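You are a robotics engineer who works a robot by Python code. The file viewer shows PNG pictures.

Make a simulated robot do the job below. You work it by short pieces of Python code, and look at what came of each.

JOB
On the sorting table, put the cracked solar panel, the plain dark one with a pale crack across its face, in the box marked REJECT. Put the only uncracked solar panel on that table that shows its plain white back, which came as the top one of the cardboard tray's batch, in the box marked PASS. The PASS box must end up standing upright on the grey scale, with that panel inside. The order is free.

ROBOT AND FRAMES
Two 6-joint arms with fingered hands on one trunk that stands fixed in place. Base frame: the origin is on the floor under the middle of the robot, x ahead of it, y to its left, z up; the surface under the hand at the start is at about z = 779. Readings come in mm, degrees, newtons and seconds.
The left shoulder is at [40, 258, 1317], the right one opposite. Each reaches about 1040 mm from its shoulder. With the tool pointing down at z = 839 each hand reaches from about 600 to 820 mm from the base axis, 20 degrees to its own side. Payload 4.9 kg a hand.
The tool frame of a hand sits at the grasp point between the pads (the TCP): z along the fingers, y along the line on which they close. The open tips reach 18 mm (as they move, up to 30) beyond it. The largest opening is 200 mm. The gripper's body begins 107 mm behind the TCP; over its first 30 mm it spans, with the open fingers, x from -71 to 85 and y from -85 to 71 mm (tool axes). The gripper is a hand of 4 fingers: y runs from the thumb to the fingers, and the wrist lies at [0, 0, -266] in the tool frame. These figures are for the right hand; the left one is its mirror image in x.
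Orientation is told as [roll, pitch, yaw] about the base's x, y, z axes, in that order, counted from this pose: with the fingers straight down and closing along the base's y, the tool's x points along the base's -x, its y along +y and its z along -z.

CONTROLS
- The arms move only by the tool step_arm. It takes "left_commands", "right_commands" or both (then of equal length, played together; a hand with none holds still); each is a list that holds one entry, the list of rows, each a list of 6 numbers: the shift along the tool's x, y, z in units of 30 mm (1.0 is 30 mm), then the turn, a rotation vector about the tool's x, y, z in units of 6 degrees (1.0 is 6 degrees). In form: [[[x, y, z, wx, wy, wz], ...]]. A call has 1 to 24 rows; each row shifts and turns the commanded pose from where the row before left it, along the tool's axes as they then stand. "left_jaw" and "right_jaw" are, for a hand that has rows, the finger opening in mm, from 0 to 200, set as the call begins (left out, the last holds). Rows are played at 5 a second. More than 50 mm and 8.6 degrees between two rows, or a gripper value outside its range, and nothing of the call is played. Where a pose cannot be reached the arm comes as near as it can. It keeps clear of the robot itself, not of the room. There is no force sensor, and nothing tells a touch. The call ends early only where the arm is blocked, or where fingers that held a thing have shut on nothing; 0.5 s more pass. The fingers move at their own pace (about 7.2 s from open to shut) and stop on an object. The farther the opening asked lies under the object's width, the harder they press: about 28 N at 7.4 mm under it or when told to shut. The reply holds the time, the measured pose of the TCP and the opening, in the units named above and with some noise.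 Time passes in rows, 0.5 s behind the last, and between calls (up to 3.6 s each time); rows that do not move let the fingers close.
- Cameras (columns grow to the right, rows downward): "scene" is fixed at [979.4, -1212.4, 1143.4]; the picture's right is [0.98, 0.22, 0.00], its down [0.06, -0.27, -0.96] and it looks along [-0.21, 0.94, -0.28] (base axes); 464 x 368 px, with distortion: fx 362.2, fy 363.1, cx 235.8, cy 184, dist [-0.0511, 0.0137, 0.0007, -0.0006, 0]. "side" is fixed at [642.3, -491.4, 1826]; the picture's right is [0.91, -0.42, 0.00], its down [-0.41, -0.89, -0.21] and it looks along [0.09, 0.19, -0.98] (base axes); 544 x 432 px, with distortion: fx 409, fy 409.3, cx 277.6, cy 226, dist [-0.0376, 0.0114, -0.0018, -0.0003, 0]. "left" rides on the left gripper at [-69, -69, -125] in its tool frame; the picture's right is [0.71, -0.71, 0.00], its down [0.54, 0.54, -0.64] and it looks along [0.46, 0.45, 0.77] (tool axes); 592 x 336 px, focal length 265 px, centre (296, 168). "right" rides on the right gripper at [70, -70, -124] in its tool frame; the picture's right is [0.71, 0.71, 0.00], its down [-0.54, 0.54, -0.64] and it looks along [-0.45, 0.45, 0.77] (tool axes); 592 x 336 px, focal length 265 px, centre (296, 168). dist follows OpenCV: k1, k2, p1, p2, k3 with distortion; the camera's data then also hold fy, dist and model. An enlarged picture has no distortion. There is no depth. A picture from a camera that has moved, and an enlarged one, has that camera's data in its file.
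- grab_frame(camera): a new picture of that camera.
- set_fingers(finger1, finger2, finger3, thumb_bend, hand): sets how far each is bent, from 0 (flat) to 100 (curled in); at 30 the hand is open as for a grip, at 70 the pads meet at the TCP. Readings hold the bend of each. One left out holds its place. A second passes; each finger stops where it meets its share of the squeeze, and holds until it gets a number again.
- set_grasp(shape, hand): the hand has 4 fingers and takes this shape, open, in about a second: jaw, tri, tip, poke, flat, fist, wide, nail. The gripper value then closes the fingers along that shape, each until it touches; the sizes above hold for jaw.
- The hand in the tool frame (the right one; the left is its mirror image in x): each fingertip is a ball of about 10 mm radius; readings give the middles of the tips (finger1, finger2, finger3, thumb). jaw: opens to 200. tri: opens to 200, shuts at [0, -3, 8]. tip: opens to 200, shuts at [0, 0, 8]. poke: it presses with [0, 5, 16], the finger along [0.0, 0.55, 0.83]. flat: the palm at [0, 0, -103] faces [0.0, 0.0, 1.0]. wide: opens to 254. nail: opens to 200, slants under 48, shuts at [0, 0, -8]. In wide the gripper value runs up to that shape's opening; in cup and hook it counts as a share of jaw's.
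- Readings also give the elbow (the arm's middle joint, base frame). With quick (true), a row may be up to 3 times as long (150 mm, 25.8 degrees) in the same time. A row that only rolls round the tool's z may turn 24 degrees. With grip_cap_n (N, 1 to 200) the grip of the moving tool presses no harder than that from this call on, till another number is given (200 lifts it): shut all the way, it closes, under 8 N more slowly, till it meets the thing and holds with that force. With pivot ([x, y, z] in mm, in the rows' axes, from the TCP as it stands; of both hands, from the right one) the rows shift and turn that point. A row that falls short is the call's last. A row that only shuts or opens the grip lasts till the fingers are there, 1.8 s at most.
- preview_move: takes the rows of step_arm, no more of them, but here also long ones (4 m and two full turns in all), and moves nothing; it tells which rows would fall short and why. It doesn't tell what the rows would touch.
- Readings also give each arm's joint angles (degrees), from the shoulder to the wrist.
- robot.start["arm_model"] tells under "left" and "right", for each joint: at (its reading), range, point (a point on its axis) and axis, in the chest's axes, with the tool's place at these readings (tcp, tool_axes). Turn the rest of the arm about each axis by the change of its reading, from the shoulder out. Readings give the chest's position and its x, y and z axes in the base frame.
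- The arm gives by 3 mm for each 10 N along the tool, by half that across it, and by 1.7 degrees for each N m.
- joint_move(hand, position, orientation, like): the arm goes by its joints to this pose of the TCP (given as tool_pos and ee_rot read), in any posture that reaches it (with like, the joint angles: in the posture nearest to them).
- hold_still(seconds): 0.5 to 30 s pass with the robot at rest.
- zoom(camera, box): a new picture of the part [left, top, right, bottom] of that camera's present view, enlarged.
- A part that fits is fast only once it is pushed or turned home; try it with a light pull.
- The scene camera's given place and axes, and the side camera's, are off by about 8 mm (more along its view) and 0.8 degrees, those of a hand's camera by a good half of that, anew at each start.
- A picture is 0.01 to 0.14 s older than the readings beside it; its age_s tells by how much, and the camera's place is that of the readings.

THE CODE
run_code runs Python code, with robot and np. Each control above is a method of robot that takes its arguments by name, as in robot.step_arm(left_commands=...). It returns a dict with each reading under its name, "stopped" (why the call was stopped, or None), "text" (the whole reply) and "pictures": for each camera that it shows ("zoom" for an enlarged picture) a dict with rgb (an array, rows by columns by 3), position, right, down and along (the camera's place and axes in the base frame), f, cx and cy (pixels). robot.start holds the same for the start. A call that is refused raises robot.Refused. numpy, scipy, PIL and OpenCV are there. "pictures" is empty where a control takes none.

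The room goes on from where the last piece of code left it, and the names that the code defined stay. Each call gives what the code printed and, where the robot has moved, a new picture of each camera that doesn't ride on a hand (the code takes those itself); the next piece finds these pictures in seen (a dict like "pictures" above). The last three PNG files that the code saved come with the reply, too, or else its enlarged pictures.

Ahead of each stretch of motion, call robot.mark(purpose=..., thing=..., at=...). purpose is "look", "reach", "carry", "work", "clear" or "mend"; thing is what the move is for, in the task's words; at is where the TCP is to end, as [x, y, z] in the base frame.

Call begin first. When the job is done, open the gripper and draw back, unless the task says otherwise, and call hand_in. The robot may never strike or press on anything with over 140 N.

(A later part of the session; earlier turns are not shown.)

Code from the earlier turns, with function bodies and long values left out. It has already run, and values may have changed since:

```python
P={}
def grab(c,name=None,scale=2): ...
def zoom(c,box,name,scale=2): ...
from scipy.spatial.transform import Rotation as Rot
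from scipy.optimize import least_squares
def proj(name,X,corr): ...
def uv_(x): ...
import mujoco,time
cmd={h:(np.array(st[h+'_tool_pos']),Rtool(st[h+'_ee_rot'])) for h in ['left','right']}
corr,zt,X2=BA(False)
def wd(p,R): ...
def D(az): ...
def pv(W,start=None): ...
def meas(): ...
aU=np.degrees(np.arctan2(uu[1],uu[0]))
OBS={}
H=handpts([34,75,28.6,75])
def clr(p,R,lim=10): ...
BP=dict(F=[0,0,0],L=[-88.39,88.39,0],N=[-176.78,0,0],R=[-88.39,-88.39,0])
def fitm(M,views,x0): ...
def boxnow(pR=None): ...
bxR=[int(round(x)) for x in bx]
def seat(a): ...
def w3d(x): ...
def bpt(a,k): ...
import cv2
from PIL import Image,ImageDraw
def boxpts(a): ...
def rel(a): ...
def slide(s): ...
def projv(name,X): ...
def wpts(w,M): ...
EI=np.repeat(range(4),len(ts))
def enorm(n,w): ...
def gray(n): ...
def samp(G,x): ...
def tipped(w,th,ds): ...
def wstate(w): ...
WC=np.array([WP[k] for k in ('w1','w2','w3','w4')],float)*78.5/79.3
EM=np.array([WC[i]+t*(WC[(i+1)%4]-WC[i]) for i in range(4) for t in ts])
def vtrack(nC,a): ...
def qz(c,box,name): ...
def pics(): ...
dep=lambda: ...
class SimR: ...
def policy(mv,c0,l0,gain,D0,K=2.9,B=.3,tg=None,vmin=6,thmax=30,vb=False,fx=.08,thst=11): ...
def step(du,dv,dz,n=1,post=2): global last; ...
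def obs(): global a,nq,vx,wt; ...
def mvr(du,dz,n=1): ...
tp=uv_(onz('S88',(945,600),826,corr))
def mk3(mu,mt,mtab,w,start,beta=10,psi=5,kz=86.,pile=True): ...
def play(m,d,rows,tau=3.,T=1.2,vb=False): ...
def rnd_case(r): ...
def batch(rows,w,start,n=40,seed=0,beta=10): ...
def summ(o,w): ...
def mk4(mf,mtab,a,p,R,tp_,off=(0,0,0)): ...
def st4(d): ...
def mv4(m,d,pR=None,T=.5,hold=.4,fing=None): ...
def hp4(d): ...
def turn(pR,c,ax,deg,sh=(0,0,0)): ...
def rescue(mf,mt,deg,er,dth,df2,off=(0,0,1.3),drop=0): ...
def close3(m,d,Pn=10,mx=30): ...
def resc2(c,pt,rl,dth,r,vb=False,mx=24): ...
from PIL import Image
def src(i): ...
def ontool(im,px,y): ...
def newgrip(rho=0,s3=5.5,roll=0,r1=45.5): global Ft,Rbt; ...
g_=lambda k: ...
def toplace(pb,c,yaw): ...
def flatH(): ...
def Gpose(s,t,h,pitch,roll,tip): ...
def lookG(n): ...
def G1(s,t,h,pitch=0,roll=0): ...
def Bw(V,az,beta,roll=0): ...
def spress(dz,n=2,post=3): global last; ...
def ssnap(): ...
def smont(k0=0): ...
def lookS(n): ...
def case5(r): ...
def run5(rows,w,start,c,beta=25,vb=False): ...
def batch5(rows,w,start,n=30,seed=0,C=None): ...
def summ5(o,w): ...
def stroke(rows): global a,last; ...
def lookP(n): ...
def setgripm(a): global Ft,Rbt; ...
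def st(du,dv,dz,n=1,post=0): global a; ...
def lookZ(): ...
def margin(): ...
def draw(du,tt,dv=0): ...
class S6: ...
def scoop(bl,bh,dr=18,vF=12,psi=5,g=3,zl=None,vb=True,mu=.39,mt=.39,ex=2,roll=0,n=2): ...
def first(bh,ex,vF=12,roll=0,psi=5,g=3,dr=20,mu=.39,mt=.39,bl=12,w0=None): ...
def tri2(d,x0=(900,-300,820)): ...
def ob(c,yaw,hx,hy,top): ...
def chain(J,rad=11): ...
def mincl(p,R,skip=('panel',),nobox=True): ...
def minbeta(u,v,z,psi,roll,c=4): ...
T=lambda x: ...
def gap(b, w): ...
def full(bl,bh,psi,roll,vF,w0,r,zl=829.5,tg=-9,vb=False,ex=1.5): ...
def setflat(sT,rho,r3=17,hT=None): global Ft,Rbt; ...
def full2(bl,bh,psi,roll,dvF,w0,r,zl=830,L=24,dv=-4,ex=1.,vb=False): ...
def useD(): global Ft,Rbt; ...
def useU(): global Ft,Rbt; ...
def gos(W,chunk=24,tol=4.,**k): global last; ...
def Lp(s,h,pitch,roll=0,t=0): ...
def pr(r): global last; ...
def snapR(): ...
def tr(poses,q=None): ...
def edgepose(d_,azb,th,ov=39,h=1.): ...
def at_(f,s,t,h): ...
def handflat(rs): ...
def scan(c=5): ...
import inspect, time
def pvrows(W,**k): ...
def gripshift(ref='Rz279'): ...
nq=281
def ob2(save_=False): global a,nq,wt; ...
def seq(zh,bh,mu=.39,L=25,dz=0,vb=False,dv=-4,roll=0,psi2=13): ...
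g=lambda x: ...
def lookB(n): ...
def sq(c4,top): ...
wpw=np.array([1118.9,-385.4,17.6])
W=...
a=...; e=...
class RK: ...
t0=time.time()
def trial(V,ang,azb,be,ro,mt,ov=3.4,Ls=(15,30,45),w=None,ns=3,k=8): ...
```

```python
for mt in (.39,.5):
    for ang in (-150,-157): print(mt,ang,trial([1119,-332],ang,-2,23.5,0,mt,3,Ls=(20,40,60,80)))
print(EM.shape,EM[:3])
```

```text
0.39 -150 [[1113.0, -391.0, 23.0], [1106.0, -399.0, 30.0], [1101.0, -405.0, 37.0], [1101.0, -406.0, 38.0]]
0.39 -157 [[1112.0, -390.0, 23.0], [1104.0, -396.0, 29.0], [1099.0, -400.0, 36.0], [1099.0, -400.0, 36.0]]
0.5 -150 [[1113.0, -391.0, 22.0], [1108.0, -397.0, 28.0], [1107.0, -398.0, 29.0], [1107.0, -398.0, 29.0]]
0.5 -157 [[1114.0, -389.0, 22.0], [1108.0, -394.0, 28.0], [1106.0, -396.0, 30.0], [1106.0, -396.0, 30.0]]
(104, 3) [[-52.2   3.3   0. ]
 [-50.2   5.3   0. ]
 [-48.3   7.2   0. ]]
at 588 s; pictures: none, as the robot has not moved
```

```python
def w6(w): return np.array([*uv_(np.array([w[0],w[1],780.3])),w[2]-aU,0,0])
def ptrack(names,w,rng=(30,30,20),st_=(2,2,3),draw=True,mask=True):
    G={n:gray(n) for n in names};pm,Rm=meas();MK={}
    for n in names:
        m=np.ones(G[n].shape,np.uint8)
        if mask:
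            if mask!='hand': cv2.fillConvexPoly(m,cv2.convexHull(projv(n,np.array(list(boxpts(boxnow()).values()))).astype(np.int32)),0)
            for k,A in H.items():
                if k=='box': continue
                X=pm+A[:,:3]@Rm.T
                for q,x,r_ in zip(projv(n,X),X,A[:,3]): cv2.circle(m,(int(q[0]),int(q[1])),int(P[n]['f']*(r_+3)/np.linalg.norm(x-P[n]['position'])),0,-1)
        m=cv2.erode(m,np.ones((11,11)));m[:3]=m[-3:]=0;m[:,:3]=m[:,-3:]=0;MK[n]=m.astype(float)
    def score(w):
        s=0
        for n in G:
            x=projv(n,wpts(w6(w),EM));nn=enorm(n,w6(w));s+=np.sum(np.clip(samp(G[n],x-2.5*nn)-samp(G[n],x+1.5*nn),-15,30)*samp(MK[n],x))
        return s
    w=max((np.array(w)+[dx,dy,da] for dx in np.arange(-rng[0],rng[0]+.1,st_[0]) for dy in np.arange(-rng[1],rng[1]+.1,st_[1]) for da in np.arange(-rng[2],rng[2]+.1,st_[2])),key=score)
    for rad in (5,3,2.5):
        ob_={}
        for n in G:
            x=projv(n,wpts(w6(w),EM));nn=enorm(n,w6(w));o=np.arange(-rad,rad+.01,.1);X=x[:,None]+o[None,:,None]*nn[:,None]
            gr=samp(G[n],X-.7*nn[:,None])-samp(G[n],X+.7*nn[:,None]);k=gr.argmax(1);ok=(samp(MK[n],x)>.9)&(gr.max(1)>8)&(k>0)&(k<len(o)-1)
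            ob_[n]=(ok,X[np.arange(len(k)),k],nn)
        w0=w.copy();f=lambda w:np.concatenate([np.sum((projv(n,wpts(w6(w),EM))-y)*nn,1)[ok] for n,(ok,y,nn) in ob_.items()]+[(w-w0)*.02])
        r=least_squares(f,w,loss='cauchy',f_scale=.7);w=r.x
    if draw:
        ims=[]
        for n,(ok,y,nn) in ob_.items():
            im=Image.fromarray(np.asarray(P[n]['rgb']));im=im.resize((im.width*2,im.height*2),Image.LANCZOS);d=ImageDraw.Draw(im)
            for q in y[ok]*2+.5: d.ellipse([q[0]-1,q[1]-1,q[0]+1,q[1]+1],fill='red')
            for q in projv(n,wpts(w6(w),WC))*2: d.ellipse([q[0]-3,q[1]-3,q[0]+3,q[1]+3],outline='blue')
            if mask is True:
                q=projv(n,bpt(boxnow(),'Fb'))*2;d.ellipse([q[0]-3,q[1]-3,q[0]+3,q[1]+3],outline='yellow')
            im.save(n+'.png')
    return w,round(float(np.median(np.abs(r.fun))),2),[[int(ok[EI==i].sum()) for i in range(4)] for ok,_,_ in ob_.values()]
def pbox(cam,X,wd_):
    n={'side':'Sfull','scene':'Cfull'}[cam]
    if n not in P: P[n]=grab(cam)
    c=proj(n,X,corr)/2;Wd,Hd={'side':(544,432),'scene':(464,368)}[cam];h=wd_*.8
    l=int(np.clip(c[0]-wd_/2,0,Wd-wd_));t=int(np.clip(c[1]-h/2,0,Hd-h));return [l,t,l+int(wd_),t+int(h)]
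def lookW(guess=None,cams='SC',**k):
    global nq,wpw
    nq+=1;g=wpw if guess is None else np.array(guess,float);names=[]
    if 'S' in cams: qz('side',pbox('side',[g[0],g[1],790],110),'S%d'%nq);names.append('S%d'%nq)
    if 'C' in cams: qz('scene',pbox('scene',[g[0],g[1],795],80),'C%d'%nq);names.append('C%d'%nq)
    wpw,e,cnt=ptrack(names,g,**k);OBS['panel']=ob(wpw[:2],wpw[2]+45,39.65,39.65,780.6)
    print(nq,'panel',wpw,e,cnt,'V kin',bpt(boxnow(),'Fb'),'cmd',bpt(boxnow(cmd['right']),'Fb'))
nq=298;t0=time.time();lookW(rng=(6,6,6));print(time.time()-t0)
V0=np.array([1119,-331.5,0]);W=[Bw(V0+[0,0,783],-2,23.5),Bw(V0+[0,0,776.5],-2,23.5)]
print(pv(W),clr(*Bw(V0+[0,0,778.5],-2,23.5),7))
gos(W,v=5,w=1);print(bpt(boxnow(),'Fb'),gripshift('Rz297'))
zk=bpt(boxnow(),'Fb')[2];zc=776.5+np.clip(775.6-zk,-3,3)
robot.mark(purpose='work',thing='white panel, rake it nearer with the PASS box corner',at=[float(x) for x in Bw(V0+58*D(-154)+[0,0,zc],-2,23.5)[0]])
gos([Bw(V0+4*D(-154)+[0,0,zc],-2,23.5),Bw(V0+22*D(-154)+[0,0,zc],-2,23.5)],v=5,w=1);print(gripshift('Rz297'))
lookW([1114,-389,21],rng=(10,10,9))
```

```text
299 panel [1118.8 -384.8   17.6] 0.36 [[0, 11, 26, 18], [26, 26, 7, 26]] V kin [1113.5 -330.2  798.5] cmd [1113.1 -328.4  798.6]
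3.1923177242279053
every row is in reach {'q/box': 0.5, 's1/f1': 2.9, 'tab/box': 0.1, 'tray/box': 3.5, 'panel/box': 0.7, 'q2/box': 2.5, 'q1/box': 2.2}
t 590.0 stop None pos [971.8, -330.0, 877.5] rot [6.1, -61.9, -6.6] gap 29.7 bend [57.0, 61.0, 64.0, 65.0]
  q [53.2, 5.6, 0.0, 24.0, 26.1, -18.6, -102.0] tips [[41.1, -0.4, 9.0], [0.1, 27.7, 13.9], [-17.9, 1.0, 12.6], [-0.3, -18.8, 7.3]]
  cmd [ 970.5 -327.9  877.3] [  6.6 -61.8  -6.9]
   ["right joints allow a turn about the tool's z of: [270.0, -70.0]"]
[1120.5 -334.6  777. ] (0, 1, 0.99)
t 591.7 stop None pos [951.3, -338.1, 876.0] rot [6.1, -61.9, -6.5] gap 29.6 bend [57.0, 61.0, 64.0, 65.0]
  q [45.4, 6.6, 0.0, 37.7, 24.6, -25.3, -95.6] tips [[41.1, -0.4, 9.0], [0.1, 27.7, 13.9], [-17.9, 1.0, 12.6], [-0.3, -18.8, 7.3]]
  cmd [ 950.7 -337.6  875.9] [  6.6 -61.8  -6.9]
   ["right joints allow a turn about the tool's z of: [270.0, -70.0]"]
(0, 1, 0.98)
300 panel [1106.5 -392.7   25.1] 0.34 [[0, 11, 26, 21], [20, 20, 26, 26]] V kin [1100.  -342.4  775.5] cmd [1099.2 -341.1  775.1]
at 592 s; pictures: scene, side, C299.png, S300.png, C300.png
```

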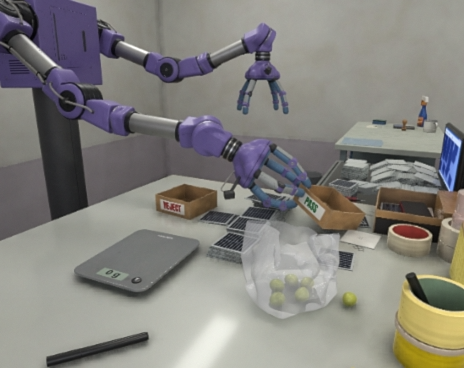

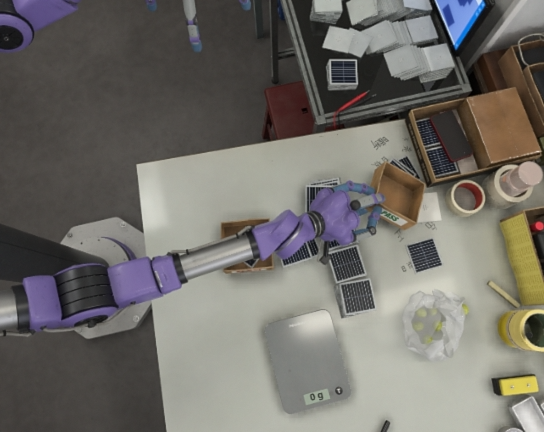

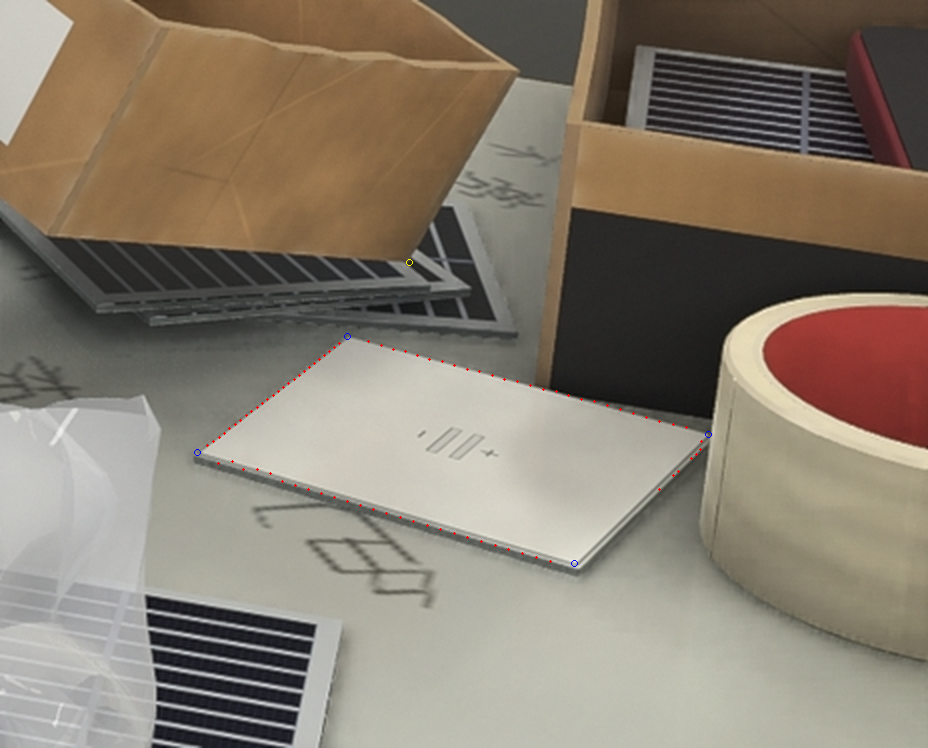

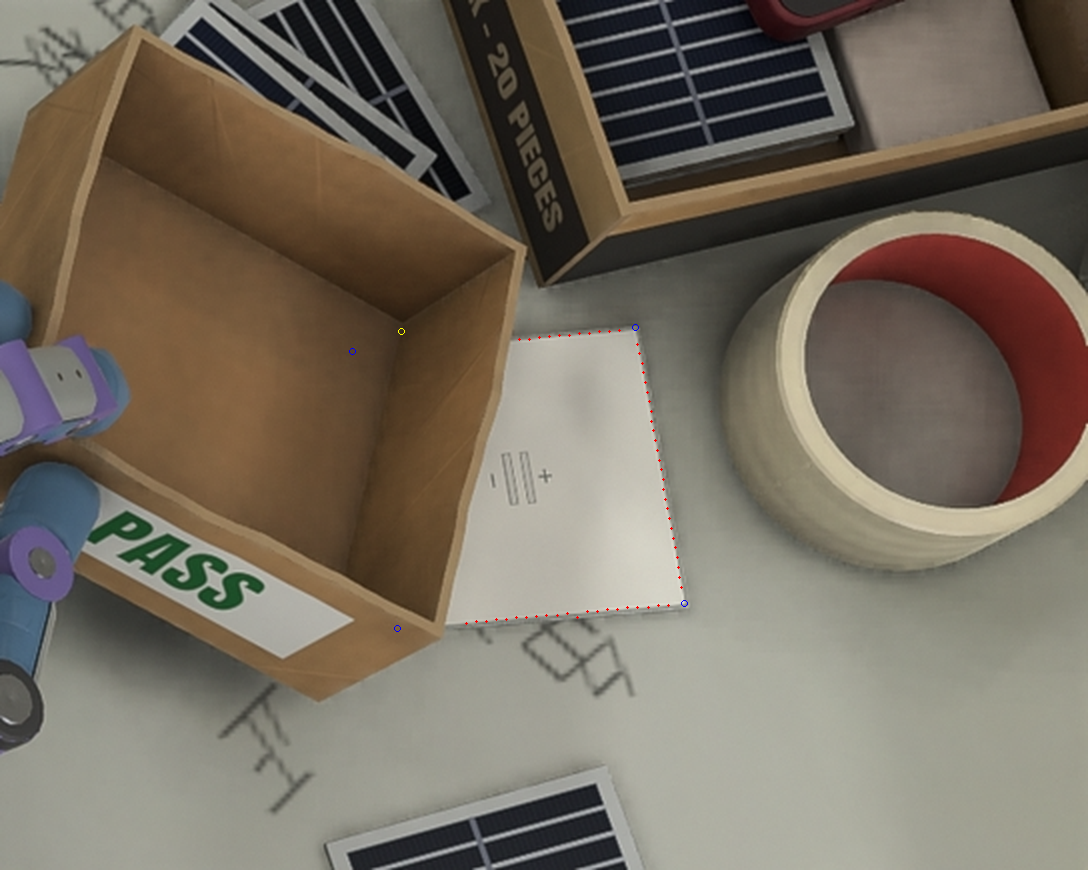

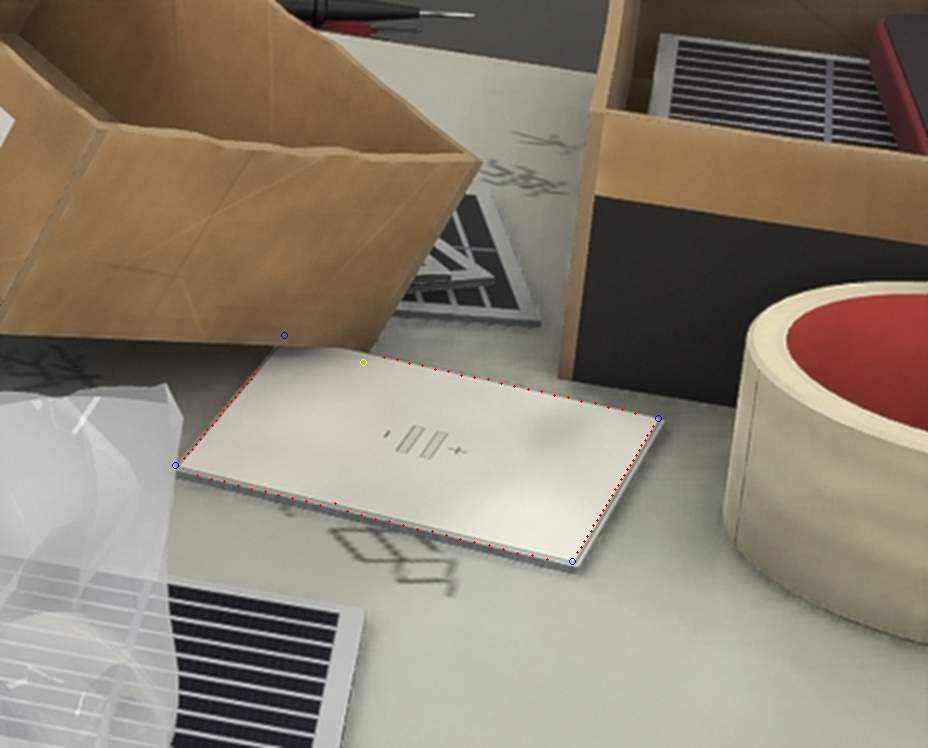

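```python
for mt in (.25,.32,.39):
  for ang in (-152,-160):
    S_=RK([1118.8,-384.8,17.6],[1120.5,-334.6,785,-2,23.5,0],mt=mt);S_.m.opt.noslip_iterations=3;S_.m.jnt_stiffness[-1]=12;S_.go([1120.5,-334.6,777,-2,23.5,0]);o=[S_.go([1100,-342.4,775.5,-2,23.5,0])]
    for L in (20,40,60,75): o.append(S_.go([*(np.array([1100,-342.4])+L*D(ang)[:2]),775.5,-2,23.5,0]))
    print(mt,ang,o)
for L in (20,40,60):
  for azb,be in ((-2,23.5),(-2,25),(-3,27)):
    x=Bw(np.array([1100,-342.4,778.5])+L*D(-157),azb,be);print(L,azb,be,clr(x[0]-[0,0,3],x[1],9),clr(*x,6).get('q/box'))
```

```text
0.25 -152 [array([1109.2, -392.2,   25.7]), array([1101.7, -400.4,   32.8]), array([1094.5, -407.4,   40.1]), array([1089.7, -411.4,   46.1]), array([1089.7, -411.4,   46.1])]
0.25 -160 [array([1109.2, -392.2,   25.7]), array([1100.5, -398.2,   32.9]), array([1092.1, -403.1,   39.9]), array([1087.6, -404.9,   44.7]), array([1087.6, -404.9,   44.7])]
0.32 -152 [array([1109.5, -391.8,   25.2]), array([1102.4, -399.6,   31.8]), array([1095.9, -406.4,   38.6]), array([1092.7, -410. ,   43.3]), array([1092.7, -410. ,   43.3])]
0.32 -160 [array([1109.5, -391.8,   25.2]), array([1101.2, -397.6,   32. ]), array([1093.5, -402.2,   38.9]), array([1090.9, -404. ,   42.3]), array([1090.9, -404. ,   42.3])]
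0.39 -152 [array([1109.8, -391.5,   24.8]), array([1102.8, -398.7,   31.2]), array([1096.6, -405.1,   37.3]), array([1093.6, -409.2,   41.9]), array([1093.6, -409.2,   41.9])]
0.39 -160 [array([1109.8, -391.5,   24.8]), array([1102. , -396.9,   31.3]), array([1094.7, -401.4,   37.5]), array([1093. , -402.8,   40. ]), array([1093. , -402.8,   40. ])]
20 -2 23.5 {'q/box': -1.0, 's2/f1': 6.0, 'tab/box': -2.9, 'panel/box': -2.5, 'q2/box': -0.3, 'q1/box': 5.9} 2.0
20 -2 25 {'q/box': -0.5, 'tab/box': -2.9, 'panel/box': -2.5, 'q2/box': 0.2, 'q1/box': 6.4} 2.3
20 -3 27 {'q/box': 0.1, 'tab/box': -2.9, 'panel/box': -2.6, 'q2/box': 0.7, 'q1/box': 6.9} 2.5
40 -2 23.5 {'q/box': 0.8, 's2/f1': 6.0, 'tab/box': -2.9} 2.6
40 -2 25 {'q/box': 1.0, 'tab/box': -2.9} 2.9
40 -3 27 {'q/box': 0.7, 'tab/box': -2.9} 3.2
60 -2 23.5 {'s2/f1': 6.0, 'tab/box': -2.9} None
60 -2 25 {'tab/box': -2.9} None
60 -3 27 {'tab/box': -2.9} None
at 592 s; pictures: none, as the robot has not moved
```

```python
Vc=bpt(boxnow(cmd['right']),'Fb')
W=[Bw(Vc+20*D(-157),-2,24.5),Bw(Vc+55*D(-157),-2,25)]
gos(W,v=7,w=1);print(gripshift('Rz297'))
lookW([1083,-407,42],rng=(16,12,12))
```

```text
t 594.2 stop None pos [902.3, -360.7, 879.9] rot [6.2, -60.5, -6.5] gap 29.6 bend [57.0, 61.0, 64.0, 65.0]
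  q [34.3, 9.6, 0.0, 56.9, 26.9, -36.3, -88.3] tips [[41.1, -0.4, 9.0], [0.1, 27.7, 13.9], [-17.9, 1.0, 12.6], [-0.3, -18.8, 7.3]]
  cmd [ 902.7 -359.1  879.7] [  6.4 -60.3  -6.6]
   ["right joints allow a turn about the tool's z of: [260.0, -80.0]"]
(0, 1, 0.99)
301 panel [1079.9 -407.8   44.5] 0.3 [[8, 11, 26, 26], [7, 23, 26, 25]] V kin [1048.6 -364.5  775.8] cmd [1048.6 -362.6  775.1]
at 594 s; pictures: scene, side, S301.png, C301.png
```

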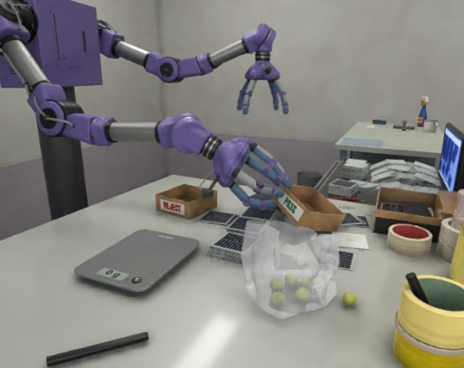

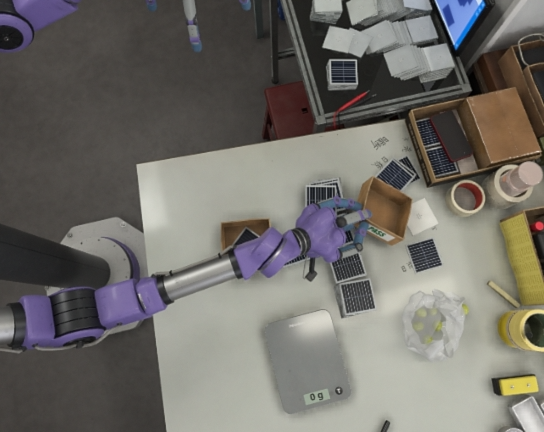

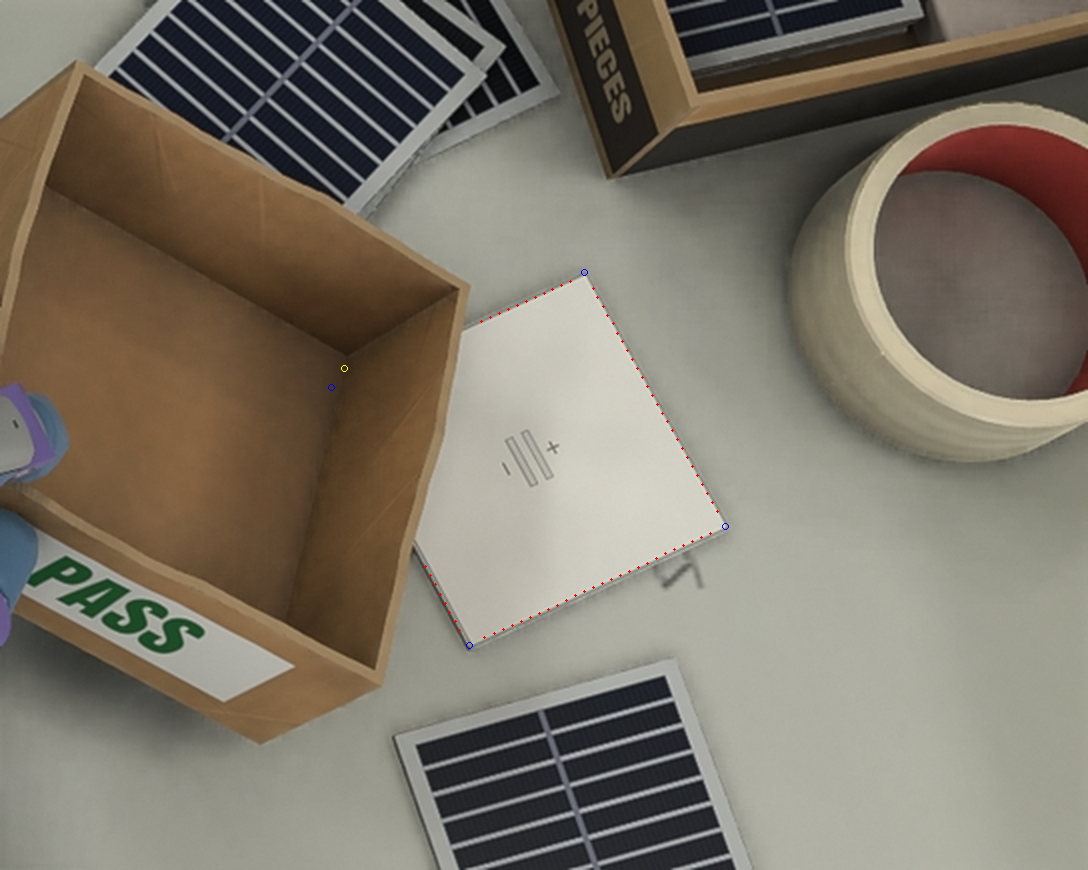

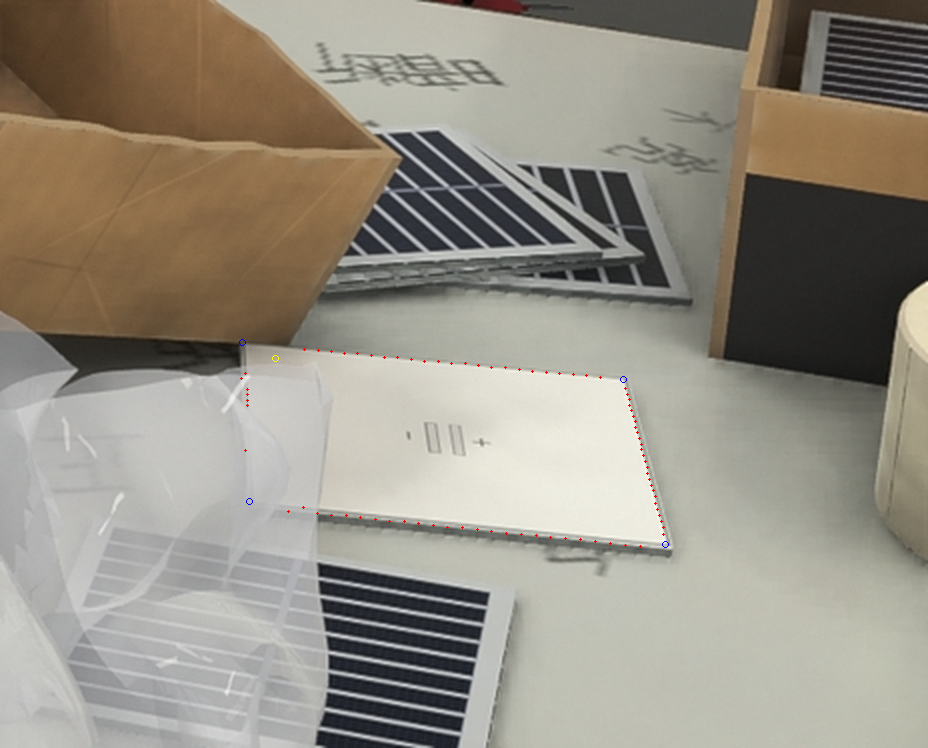

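```python
def simpath(w,path,mt=.3,e=(0,0),ov=0):
    path=[np.array(b,float)+[*e,ov,0,0,0] for b in path];S_=RK(w,path[0]+[0,0,10,0,0,0],mt=mt);S_.m.opt.noslip_iterations=3;S_.m.jnt_stiffness[-1]=12
    return [S_.go(b,v=50).round(0).tolist() for b in path][1:]
for y0 in (-412,-416,-420):
    path=[[1121,y0,775.5,-6,21.5,0],[1065,y0+6,775.5,-6,25,0],[1008,y0+12,775.5,-6,28,0]]
    print(y0,[simpath(wpw,path,mt) for mt in (.3,.39)])
for azb in (-8,-6,-4):
    for be in (19,21,23):
        x=Bw([1120,-416,775.5],azb,be);print(azb,be,round(wd(*x),1),clr(*x,12))
for b in path[1:]: print(b,clr(*Bw(b[:3],*b[3:]),15))
print(tp,w3d([*tp[:2],800]))
```

```text
-412 [[[1028.0, -401.0, 42.0], [990.0, -397.0, 41.0]], [[1037.0, -402.0, 42.0], [1037.0, -402.0, 42.0]]]
-416 [[[1035.0, -400.0, 39.0], [996.0, -395.0, 37.0]], [[1035.0, -399.0, 38.0], [1035.0, -399.0, 38.0]]]
-420 [[[1037.0, -397.0, 35.0], [999.0, -391.0, 30.0]], [[1047.0, -400.0, 37.0], [1047.0, -400.0, 37.0]]]
-8 19 774.1 {'s2/f1': -5.0, 's3/f1': 10.5, 'tab/box': -2.9, 'panel/box': -3.3, 's2b/f1': 5.6}
-8 21 774.4 {'s2/f1': 3.1, 'tab/box': -2.9, 'panel/box': -3.2}
-8 23 775.5 {'s2/f1': 11.2, 'tab/box': -2.9, 'panel/box': -3.2}
-6 19 775.2 {'s2/f1': -5.0, 's3/f1': 2.9, 'tab/box': -2.9, 'panel/box': -3.2, 's2b/f1': 5.6}
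-6 21 775.5 {'s2/f1': 3.1, 's3/f1': 7.5, 'tab/box': -2.9, 'panel/box': -3.1}
-6 23 776.6 {'s2/f1': 11.2, 'tab/box': -2.9, 'panel/box': -3.1}
-4 19 777.0 {'s2/f1': -4.9, 's3/f1': -3.9, 'tab/box': -2.9, 'panel/box': -3.0, 's2b/f1': 5.6}
-4 21 777.2 {'s2/f1': 3.2, 's3/f1': 3.0, 'tab/box': -2.9, 'panel/box': -3.0}
-4 23 778.3 {'s2/f1': 11.3, 's3/f1': 10.6, 'tab/box': -2.9, 'panel/box': -3.0}
[1065, -414, 775.5, -6, 25, 0] {'s2/f1': 10.8, 's3/f1': 11.6, 'tab/box': -2.9, 'panel/box': -5.1}
[1008, -408, 775.5, -6, 28, 0] {'s1/box': 14.0, 'tab/box': -2.9}
[ 72.7 -56.4 826. ] [1199.3 -417.4  800. ]
at 594 s; pictures: none, as the robot has not moved
```

```python
Vc=bpt(boxnow(cmd['right']),'Fb')
W=[Bw(Vc+[3,1,14],-2,25),Bw([1085,-390,793],-5,23.5),Bw([1118,-415,789],-8.5,22.5),Bw([1119.5,-415.5,777],-9,22.5)]
t_,poses=pvrows(W,v=12,w=1.5);print(t_,[round(wd(*x),1) for x in poses],[(i,c) for i,x in enumerate(poses) for c in [clr(*x,7)] if c])
robot.mark(purpose='reach',thing="white panel's far edge (with the PASS box corner)",at=[float(x) for x in W[-1][0]])
if 'every row' in t_:
    gos(W,v=12,w=1.5);print(gripshift('Rz297'));lookW(rng=(4,4,3))
```

```text
every row is in reach [np.float64(708.4), np.float64(707.4), np.float64(712.9), np.float64(721.2), np.float64(729.5), np.float64(738.4), np.float64(747.9), np.float64(757.6), np.float64(766.7), np.float64(771.5), np.float64(773.7)] [(0, {'tab/box': 0.9, 'panel/box': 1.7}), (9, {'tab/box': 2.9, 'panel/box': 0.6}), (10, {'tab/box': -1.4, 'panel/box': -2.2})]
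t 596.8 stop None pos [971.4, -393.7, 874.8] rot [7.1, -63.1, -14.3] gap 29.5 bend [57.0, 61.0, 64.0, 65.0]
  q [58.9, 8.2, 0.0, 12.0, 20.5, -9.3, -98.6] tips [[41.1, -0.4, 9.0], [0.1, 27.7, 13.9], [-17.9, 1.0, 12.6], [-0.3, -18.8, 7.3]]
  cmd [ 970.8 -393.6  875.2] [  6.8 -62.8 -14. ]
   ["right joints allow a turn about the tool's z of: [290.0, -80.0]"]
(0, 1, 0.99)
302 panel [1079.9 -410.    44.8] 0.1 [[0, 0, 0, 0], [0, 0, 7, 24]] V kin [1120.7 -415.6  777.6] cmd [1119.5 -415.5  777. ]
at 597 s; pictures: scene, side, S302.png, C302.png
```

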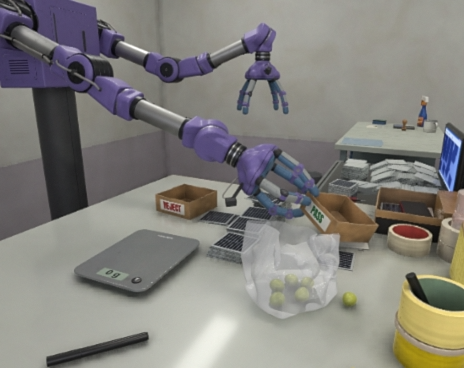

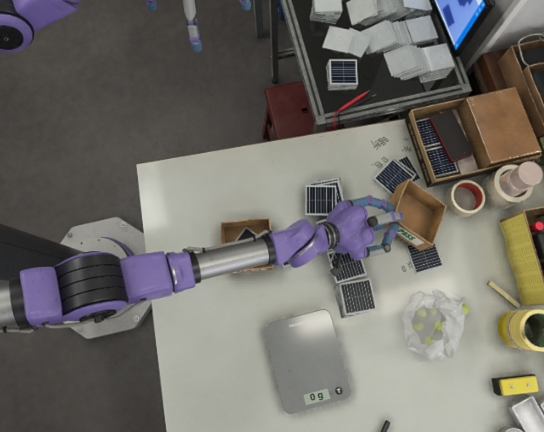

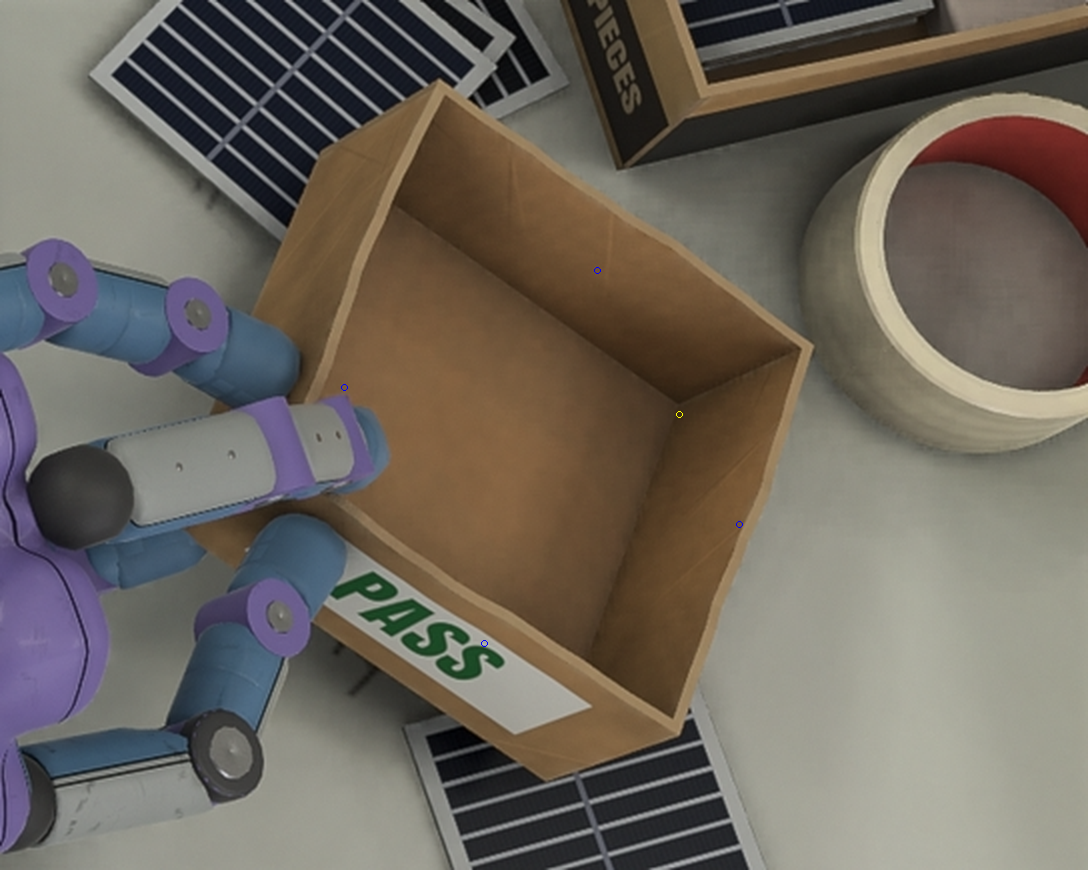

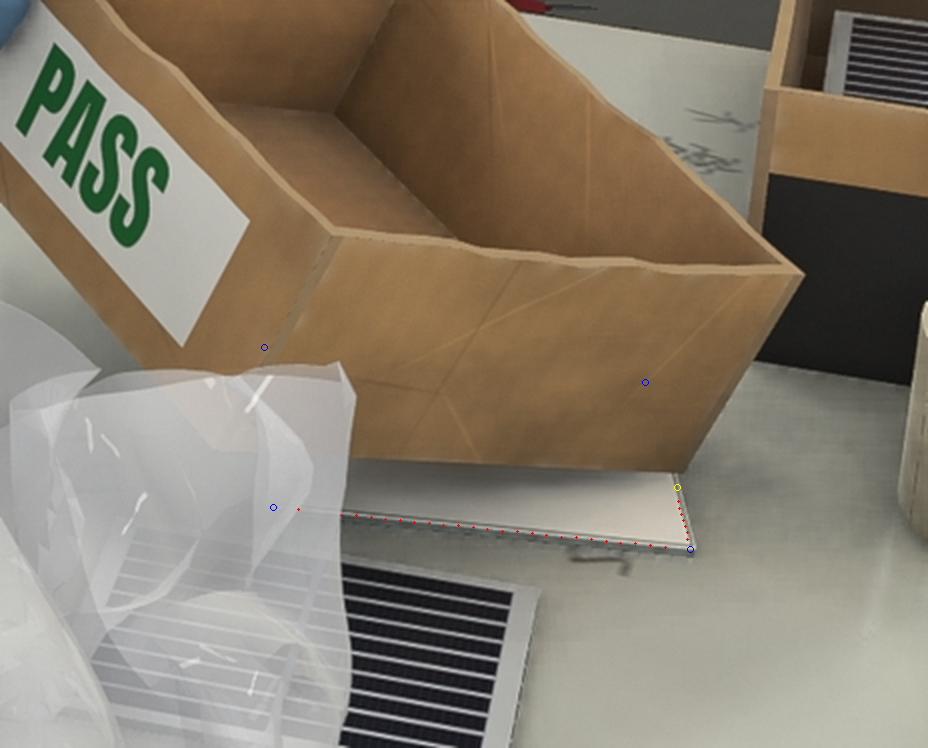

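```python
wpw=np.array([1079.9,-407.8,44.5])
robot.mark(purpose='work',thing='white panel, rake it nearer with the PASS box corner',at=[float(x) for x in Bw([1008,-404,776],-7,32)[0]])
W=[Bw([1112,-414.8,775.8],-9,23.5),Bw([1075,-411,775.6],-8,27)]
gos(W,v=6,w=1);print(gripshift('Rz297'));lookW([1036,-402,41],rng=(20,8,9))
```

```text
t 598.9 stop None pos [933.0, -392.6, 885.5] rot [5.7, -59.0, -12.2] gap 29.5 bend [57.0, 61.0, 64.0, 65.0]
  q [42.6, 9.6, 0.0, 44.9, 17.8, -33.5, -80.6] tips [[41.1, -0.4, 9.0], [-1.2, 26.5, 13.3], [-17.9, 1.0, 12.6], [-0.3, -18.8, 7.3]]
  cmd [ 934.  -392.8  885.2] [  6.1 -58.3 -12.4]
   ["right joints allow a turn about the tool's z of: [250.0, -90.0]"]
(-1, 2, 0.98)
303 panel [1038.4 -405.6   42.1] 0.07 [[0, 0, 0, 0], [0, 0, 7, 7]] V kin [1075.2 -411.8  777.6] cmd [1075.  -411.   775.6]
at 599 s; pictures: scene, side, S303.png, C303.png
```

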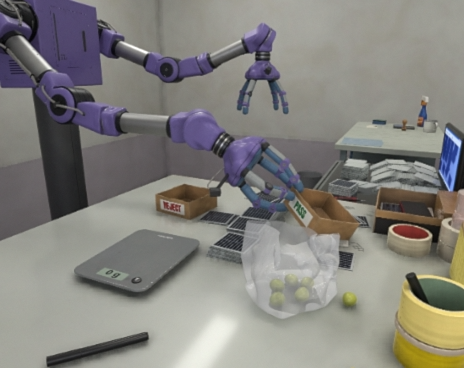

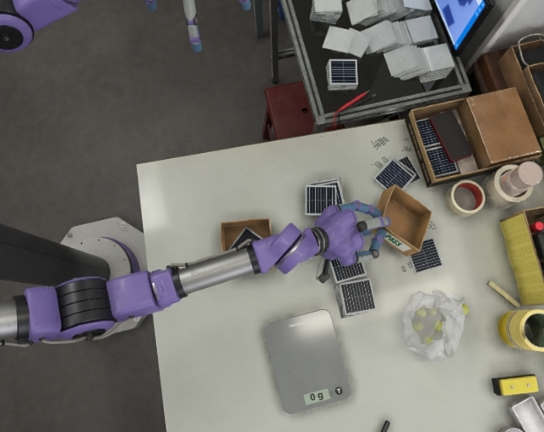

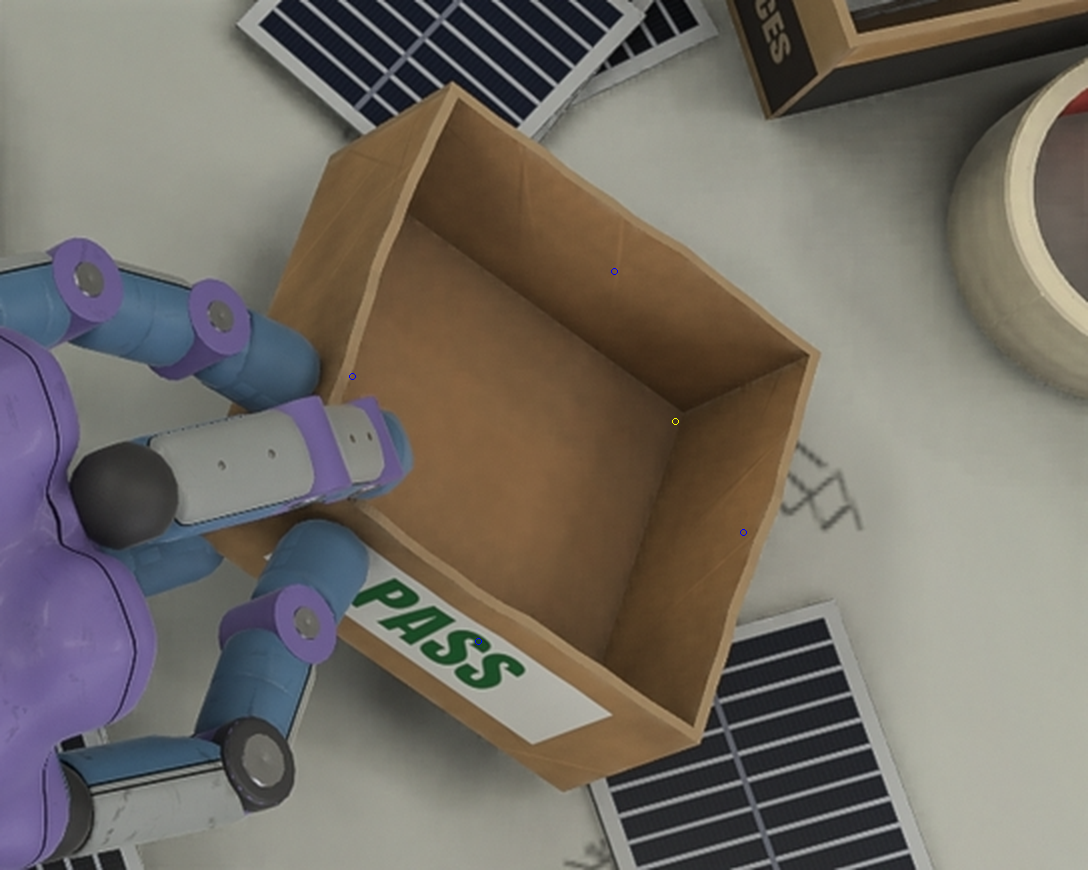

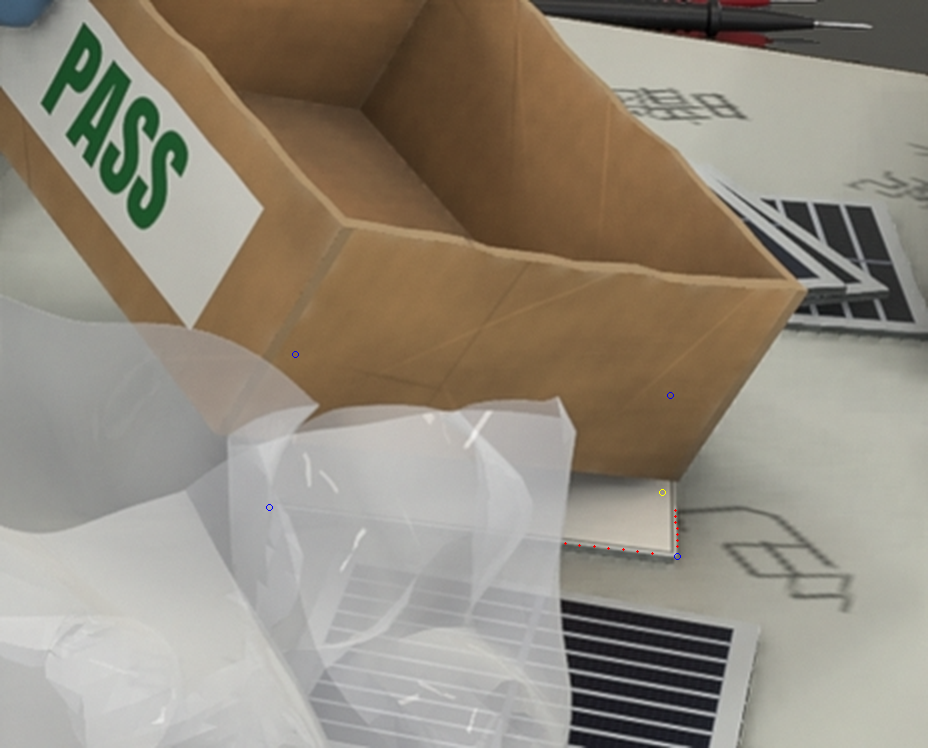

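```python
def gcheck(ref='Rz297',sv=False):
    p=robot.zoom(camera='right',box=bxR)['pictures']['zoom'];g=lambda x:cv2.GaussianBlur(cv2.cvtColor(np.asarray(x['rgb']),cv2.COLOR_RGB2GRAY).astype(np.float32),(0,0),.8);A_,B_=g(P[ref]),g(p);o={}
    for k,(l,t,r,b) in dict(label=(125,5,240,95),Nb=(325,108,370,140),N=(222,205,262,230),f1=(400,5,450,55),f3=(145,235,185,280),f2=(365,245,400,290),th=(165,100,215,145)).items():
        m=cv2.matchTemplate(B_,A_[t:b,l:r],cv2.TM_CCOEFF_NORMED);m2=np.full_like(m,-1);m2[max(0,t-20):t+21,l-20:l+21]=m[max(0,t-20):t+21,l-20:l+21];_,v,_,(x,y)=cv2.minMaxLoc(m2)
        sp=lambda a,b,c:.5*(a-c)/(a-2*b+c)
        o[k]=(round(float(x-l+sp(*m[y,x-1:x+2])),1),round(float(y-t+(sp(*m[y-1:y+2,x]) if y>0 else 0)),1))
    if sv: Image.fromarray(np.clip(np.dstack([A_,B_,B_])*1.8,0,255).astype(np.uint8)).resize((1184,672)).save('cmp.png')
    print(o);return o
gcheck(sv=True);grab('right','Rn')
```

```text
{'label': (-0.7, 1.8), 'Nb': (23.2, 24.2), 'N': (25.5, 28.2), 'f1': (-2.4, 1.8), 'f3': (1.0, -0.1), 'f2': (3.1, 11.2), 'th': (1.8, 2.2)}
at 599 s; pictures: cmp.png, Rn.png
```

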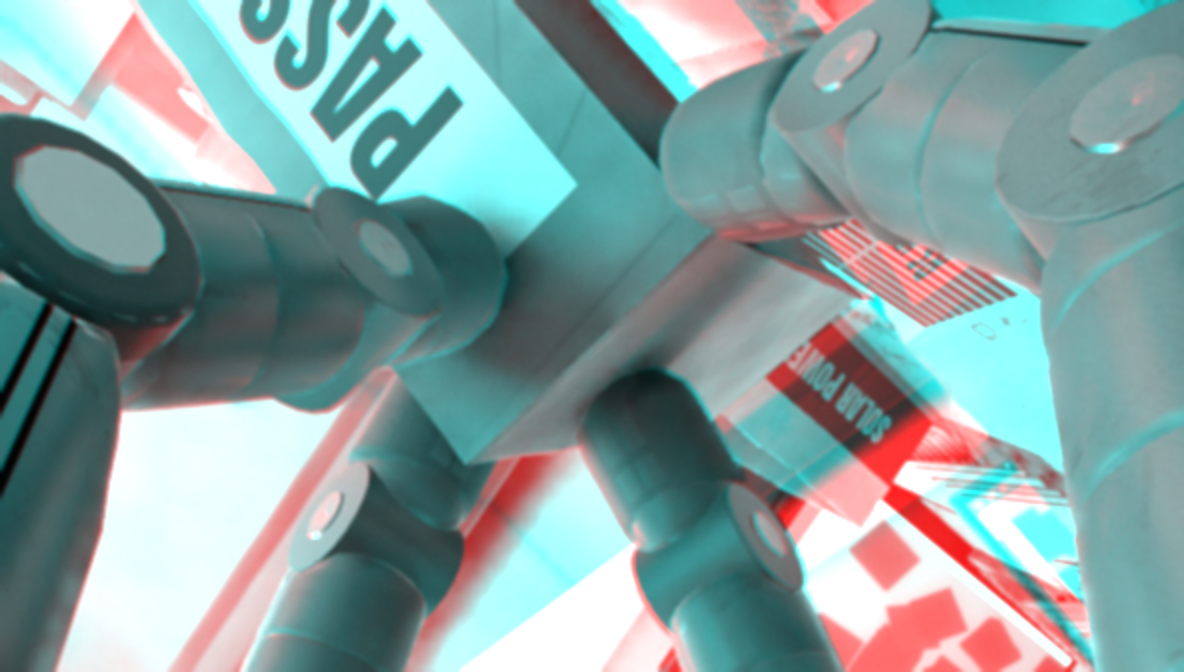

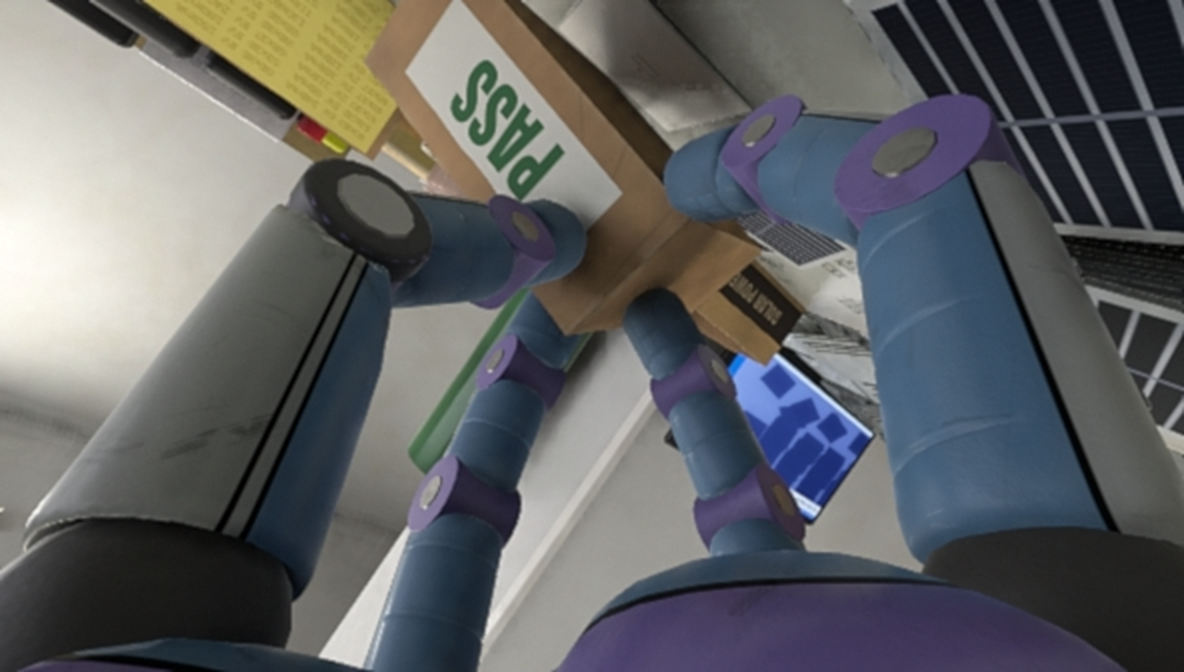

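```python
print(corr.keys())
W=[Bw([1013,-403,776],-7,32)];print(clr(*W[0],15))
gos(W,v=7,w=1);print(gripshift('Rz297'))
lookW([976,-397,39],rng=(1,1,1));zoom('right',[220,0,470,142],'Rn')
```

```text
dict_keys(['S', 'C', 'R', 'L'])
{'tab/box': -2.4, 'panel/box': -4.6}
t 601.2 stop None pos [881.3, -390.0, 897.1] rot [5.4, -53.6, -11.0] gap 29.5 bend [57.0, 61.0, 64.0, 65.0]
  q [34.0, 11.5, 0.0, 63.4, 24.4, -51.4, -73.9] tips [[41.1, -0.4, 9.0], [-1.2, 26.5, 13.3], [-17.9, 1.0, 12.6], [-0.3, -18.8, 7.3]]
  cmd [ 881.7 -388.5  897.6] [  5.4 -53.3 -10.9]
   ["right joints allow a turn about the tool's z of: [240.0, -90.0]"]
(-1, 2, 0.99)
304 panel [ 974.6 -395.    39.1] 0.02 [[0, 0, 0, 0], [0, 0, 1, 12]] V kin [1013.2 -405.1  776.2] cmd [1013. -403.  776.]
Rn (336, 592, 3) 627.1 180.1 397.5
at 601 s; pictures: scene, side, S304.png, C304.png, Rn.png
```

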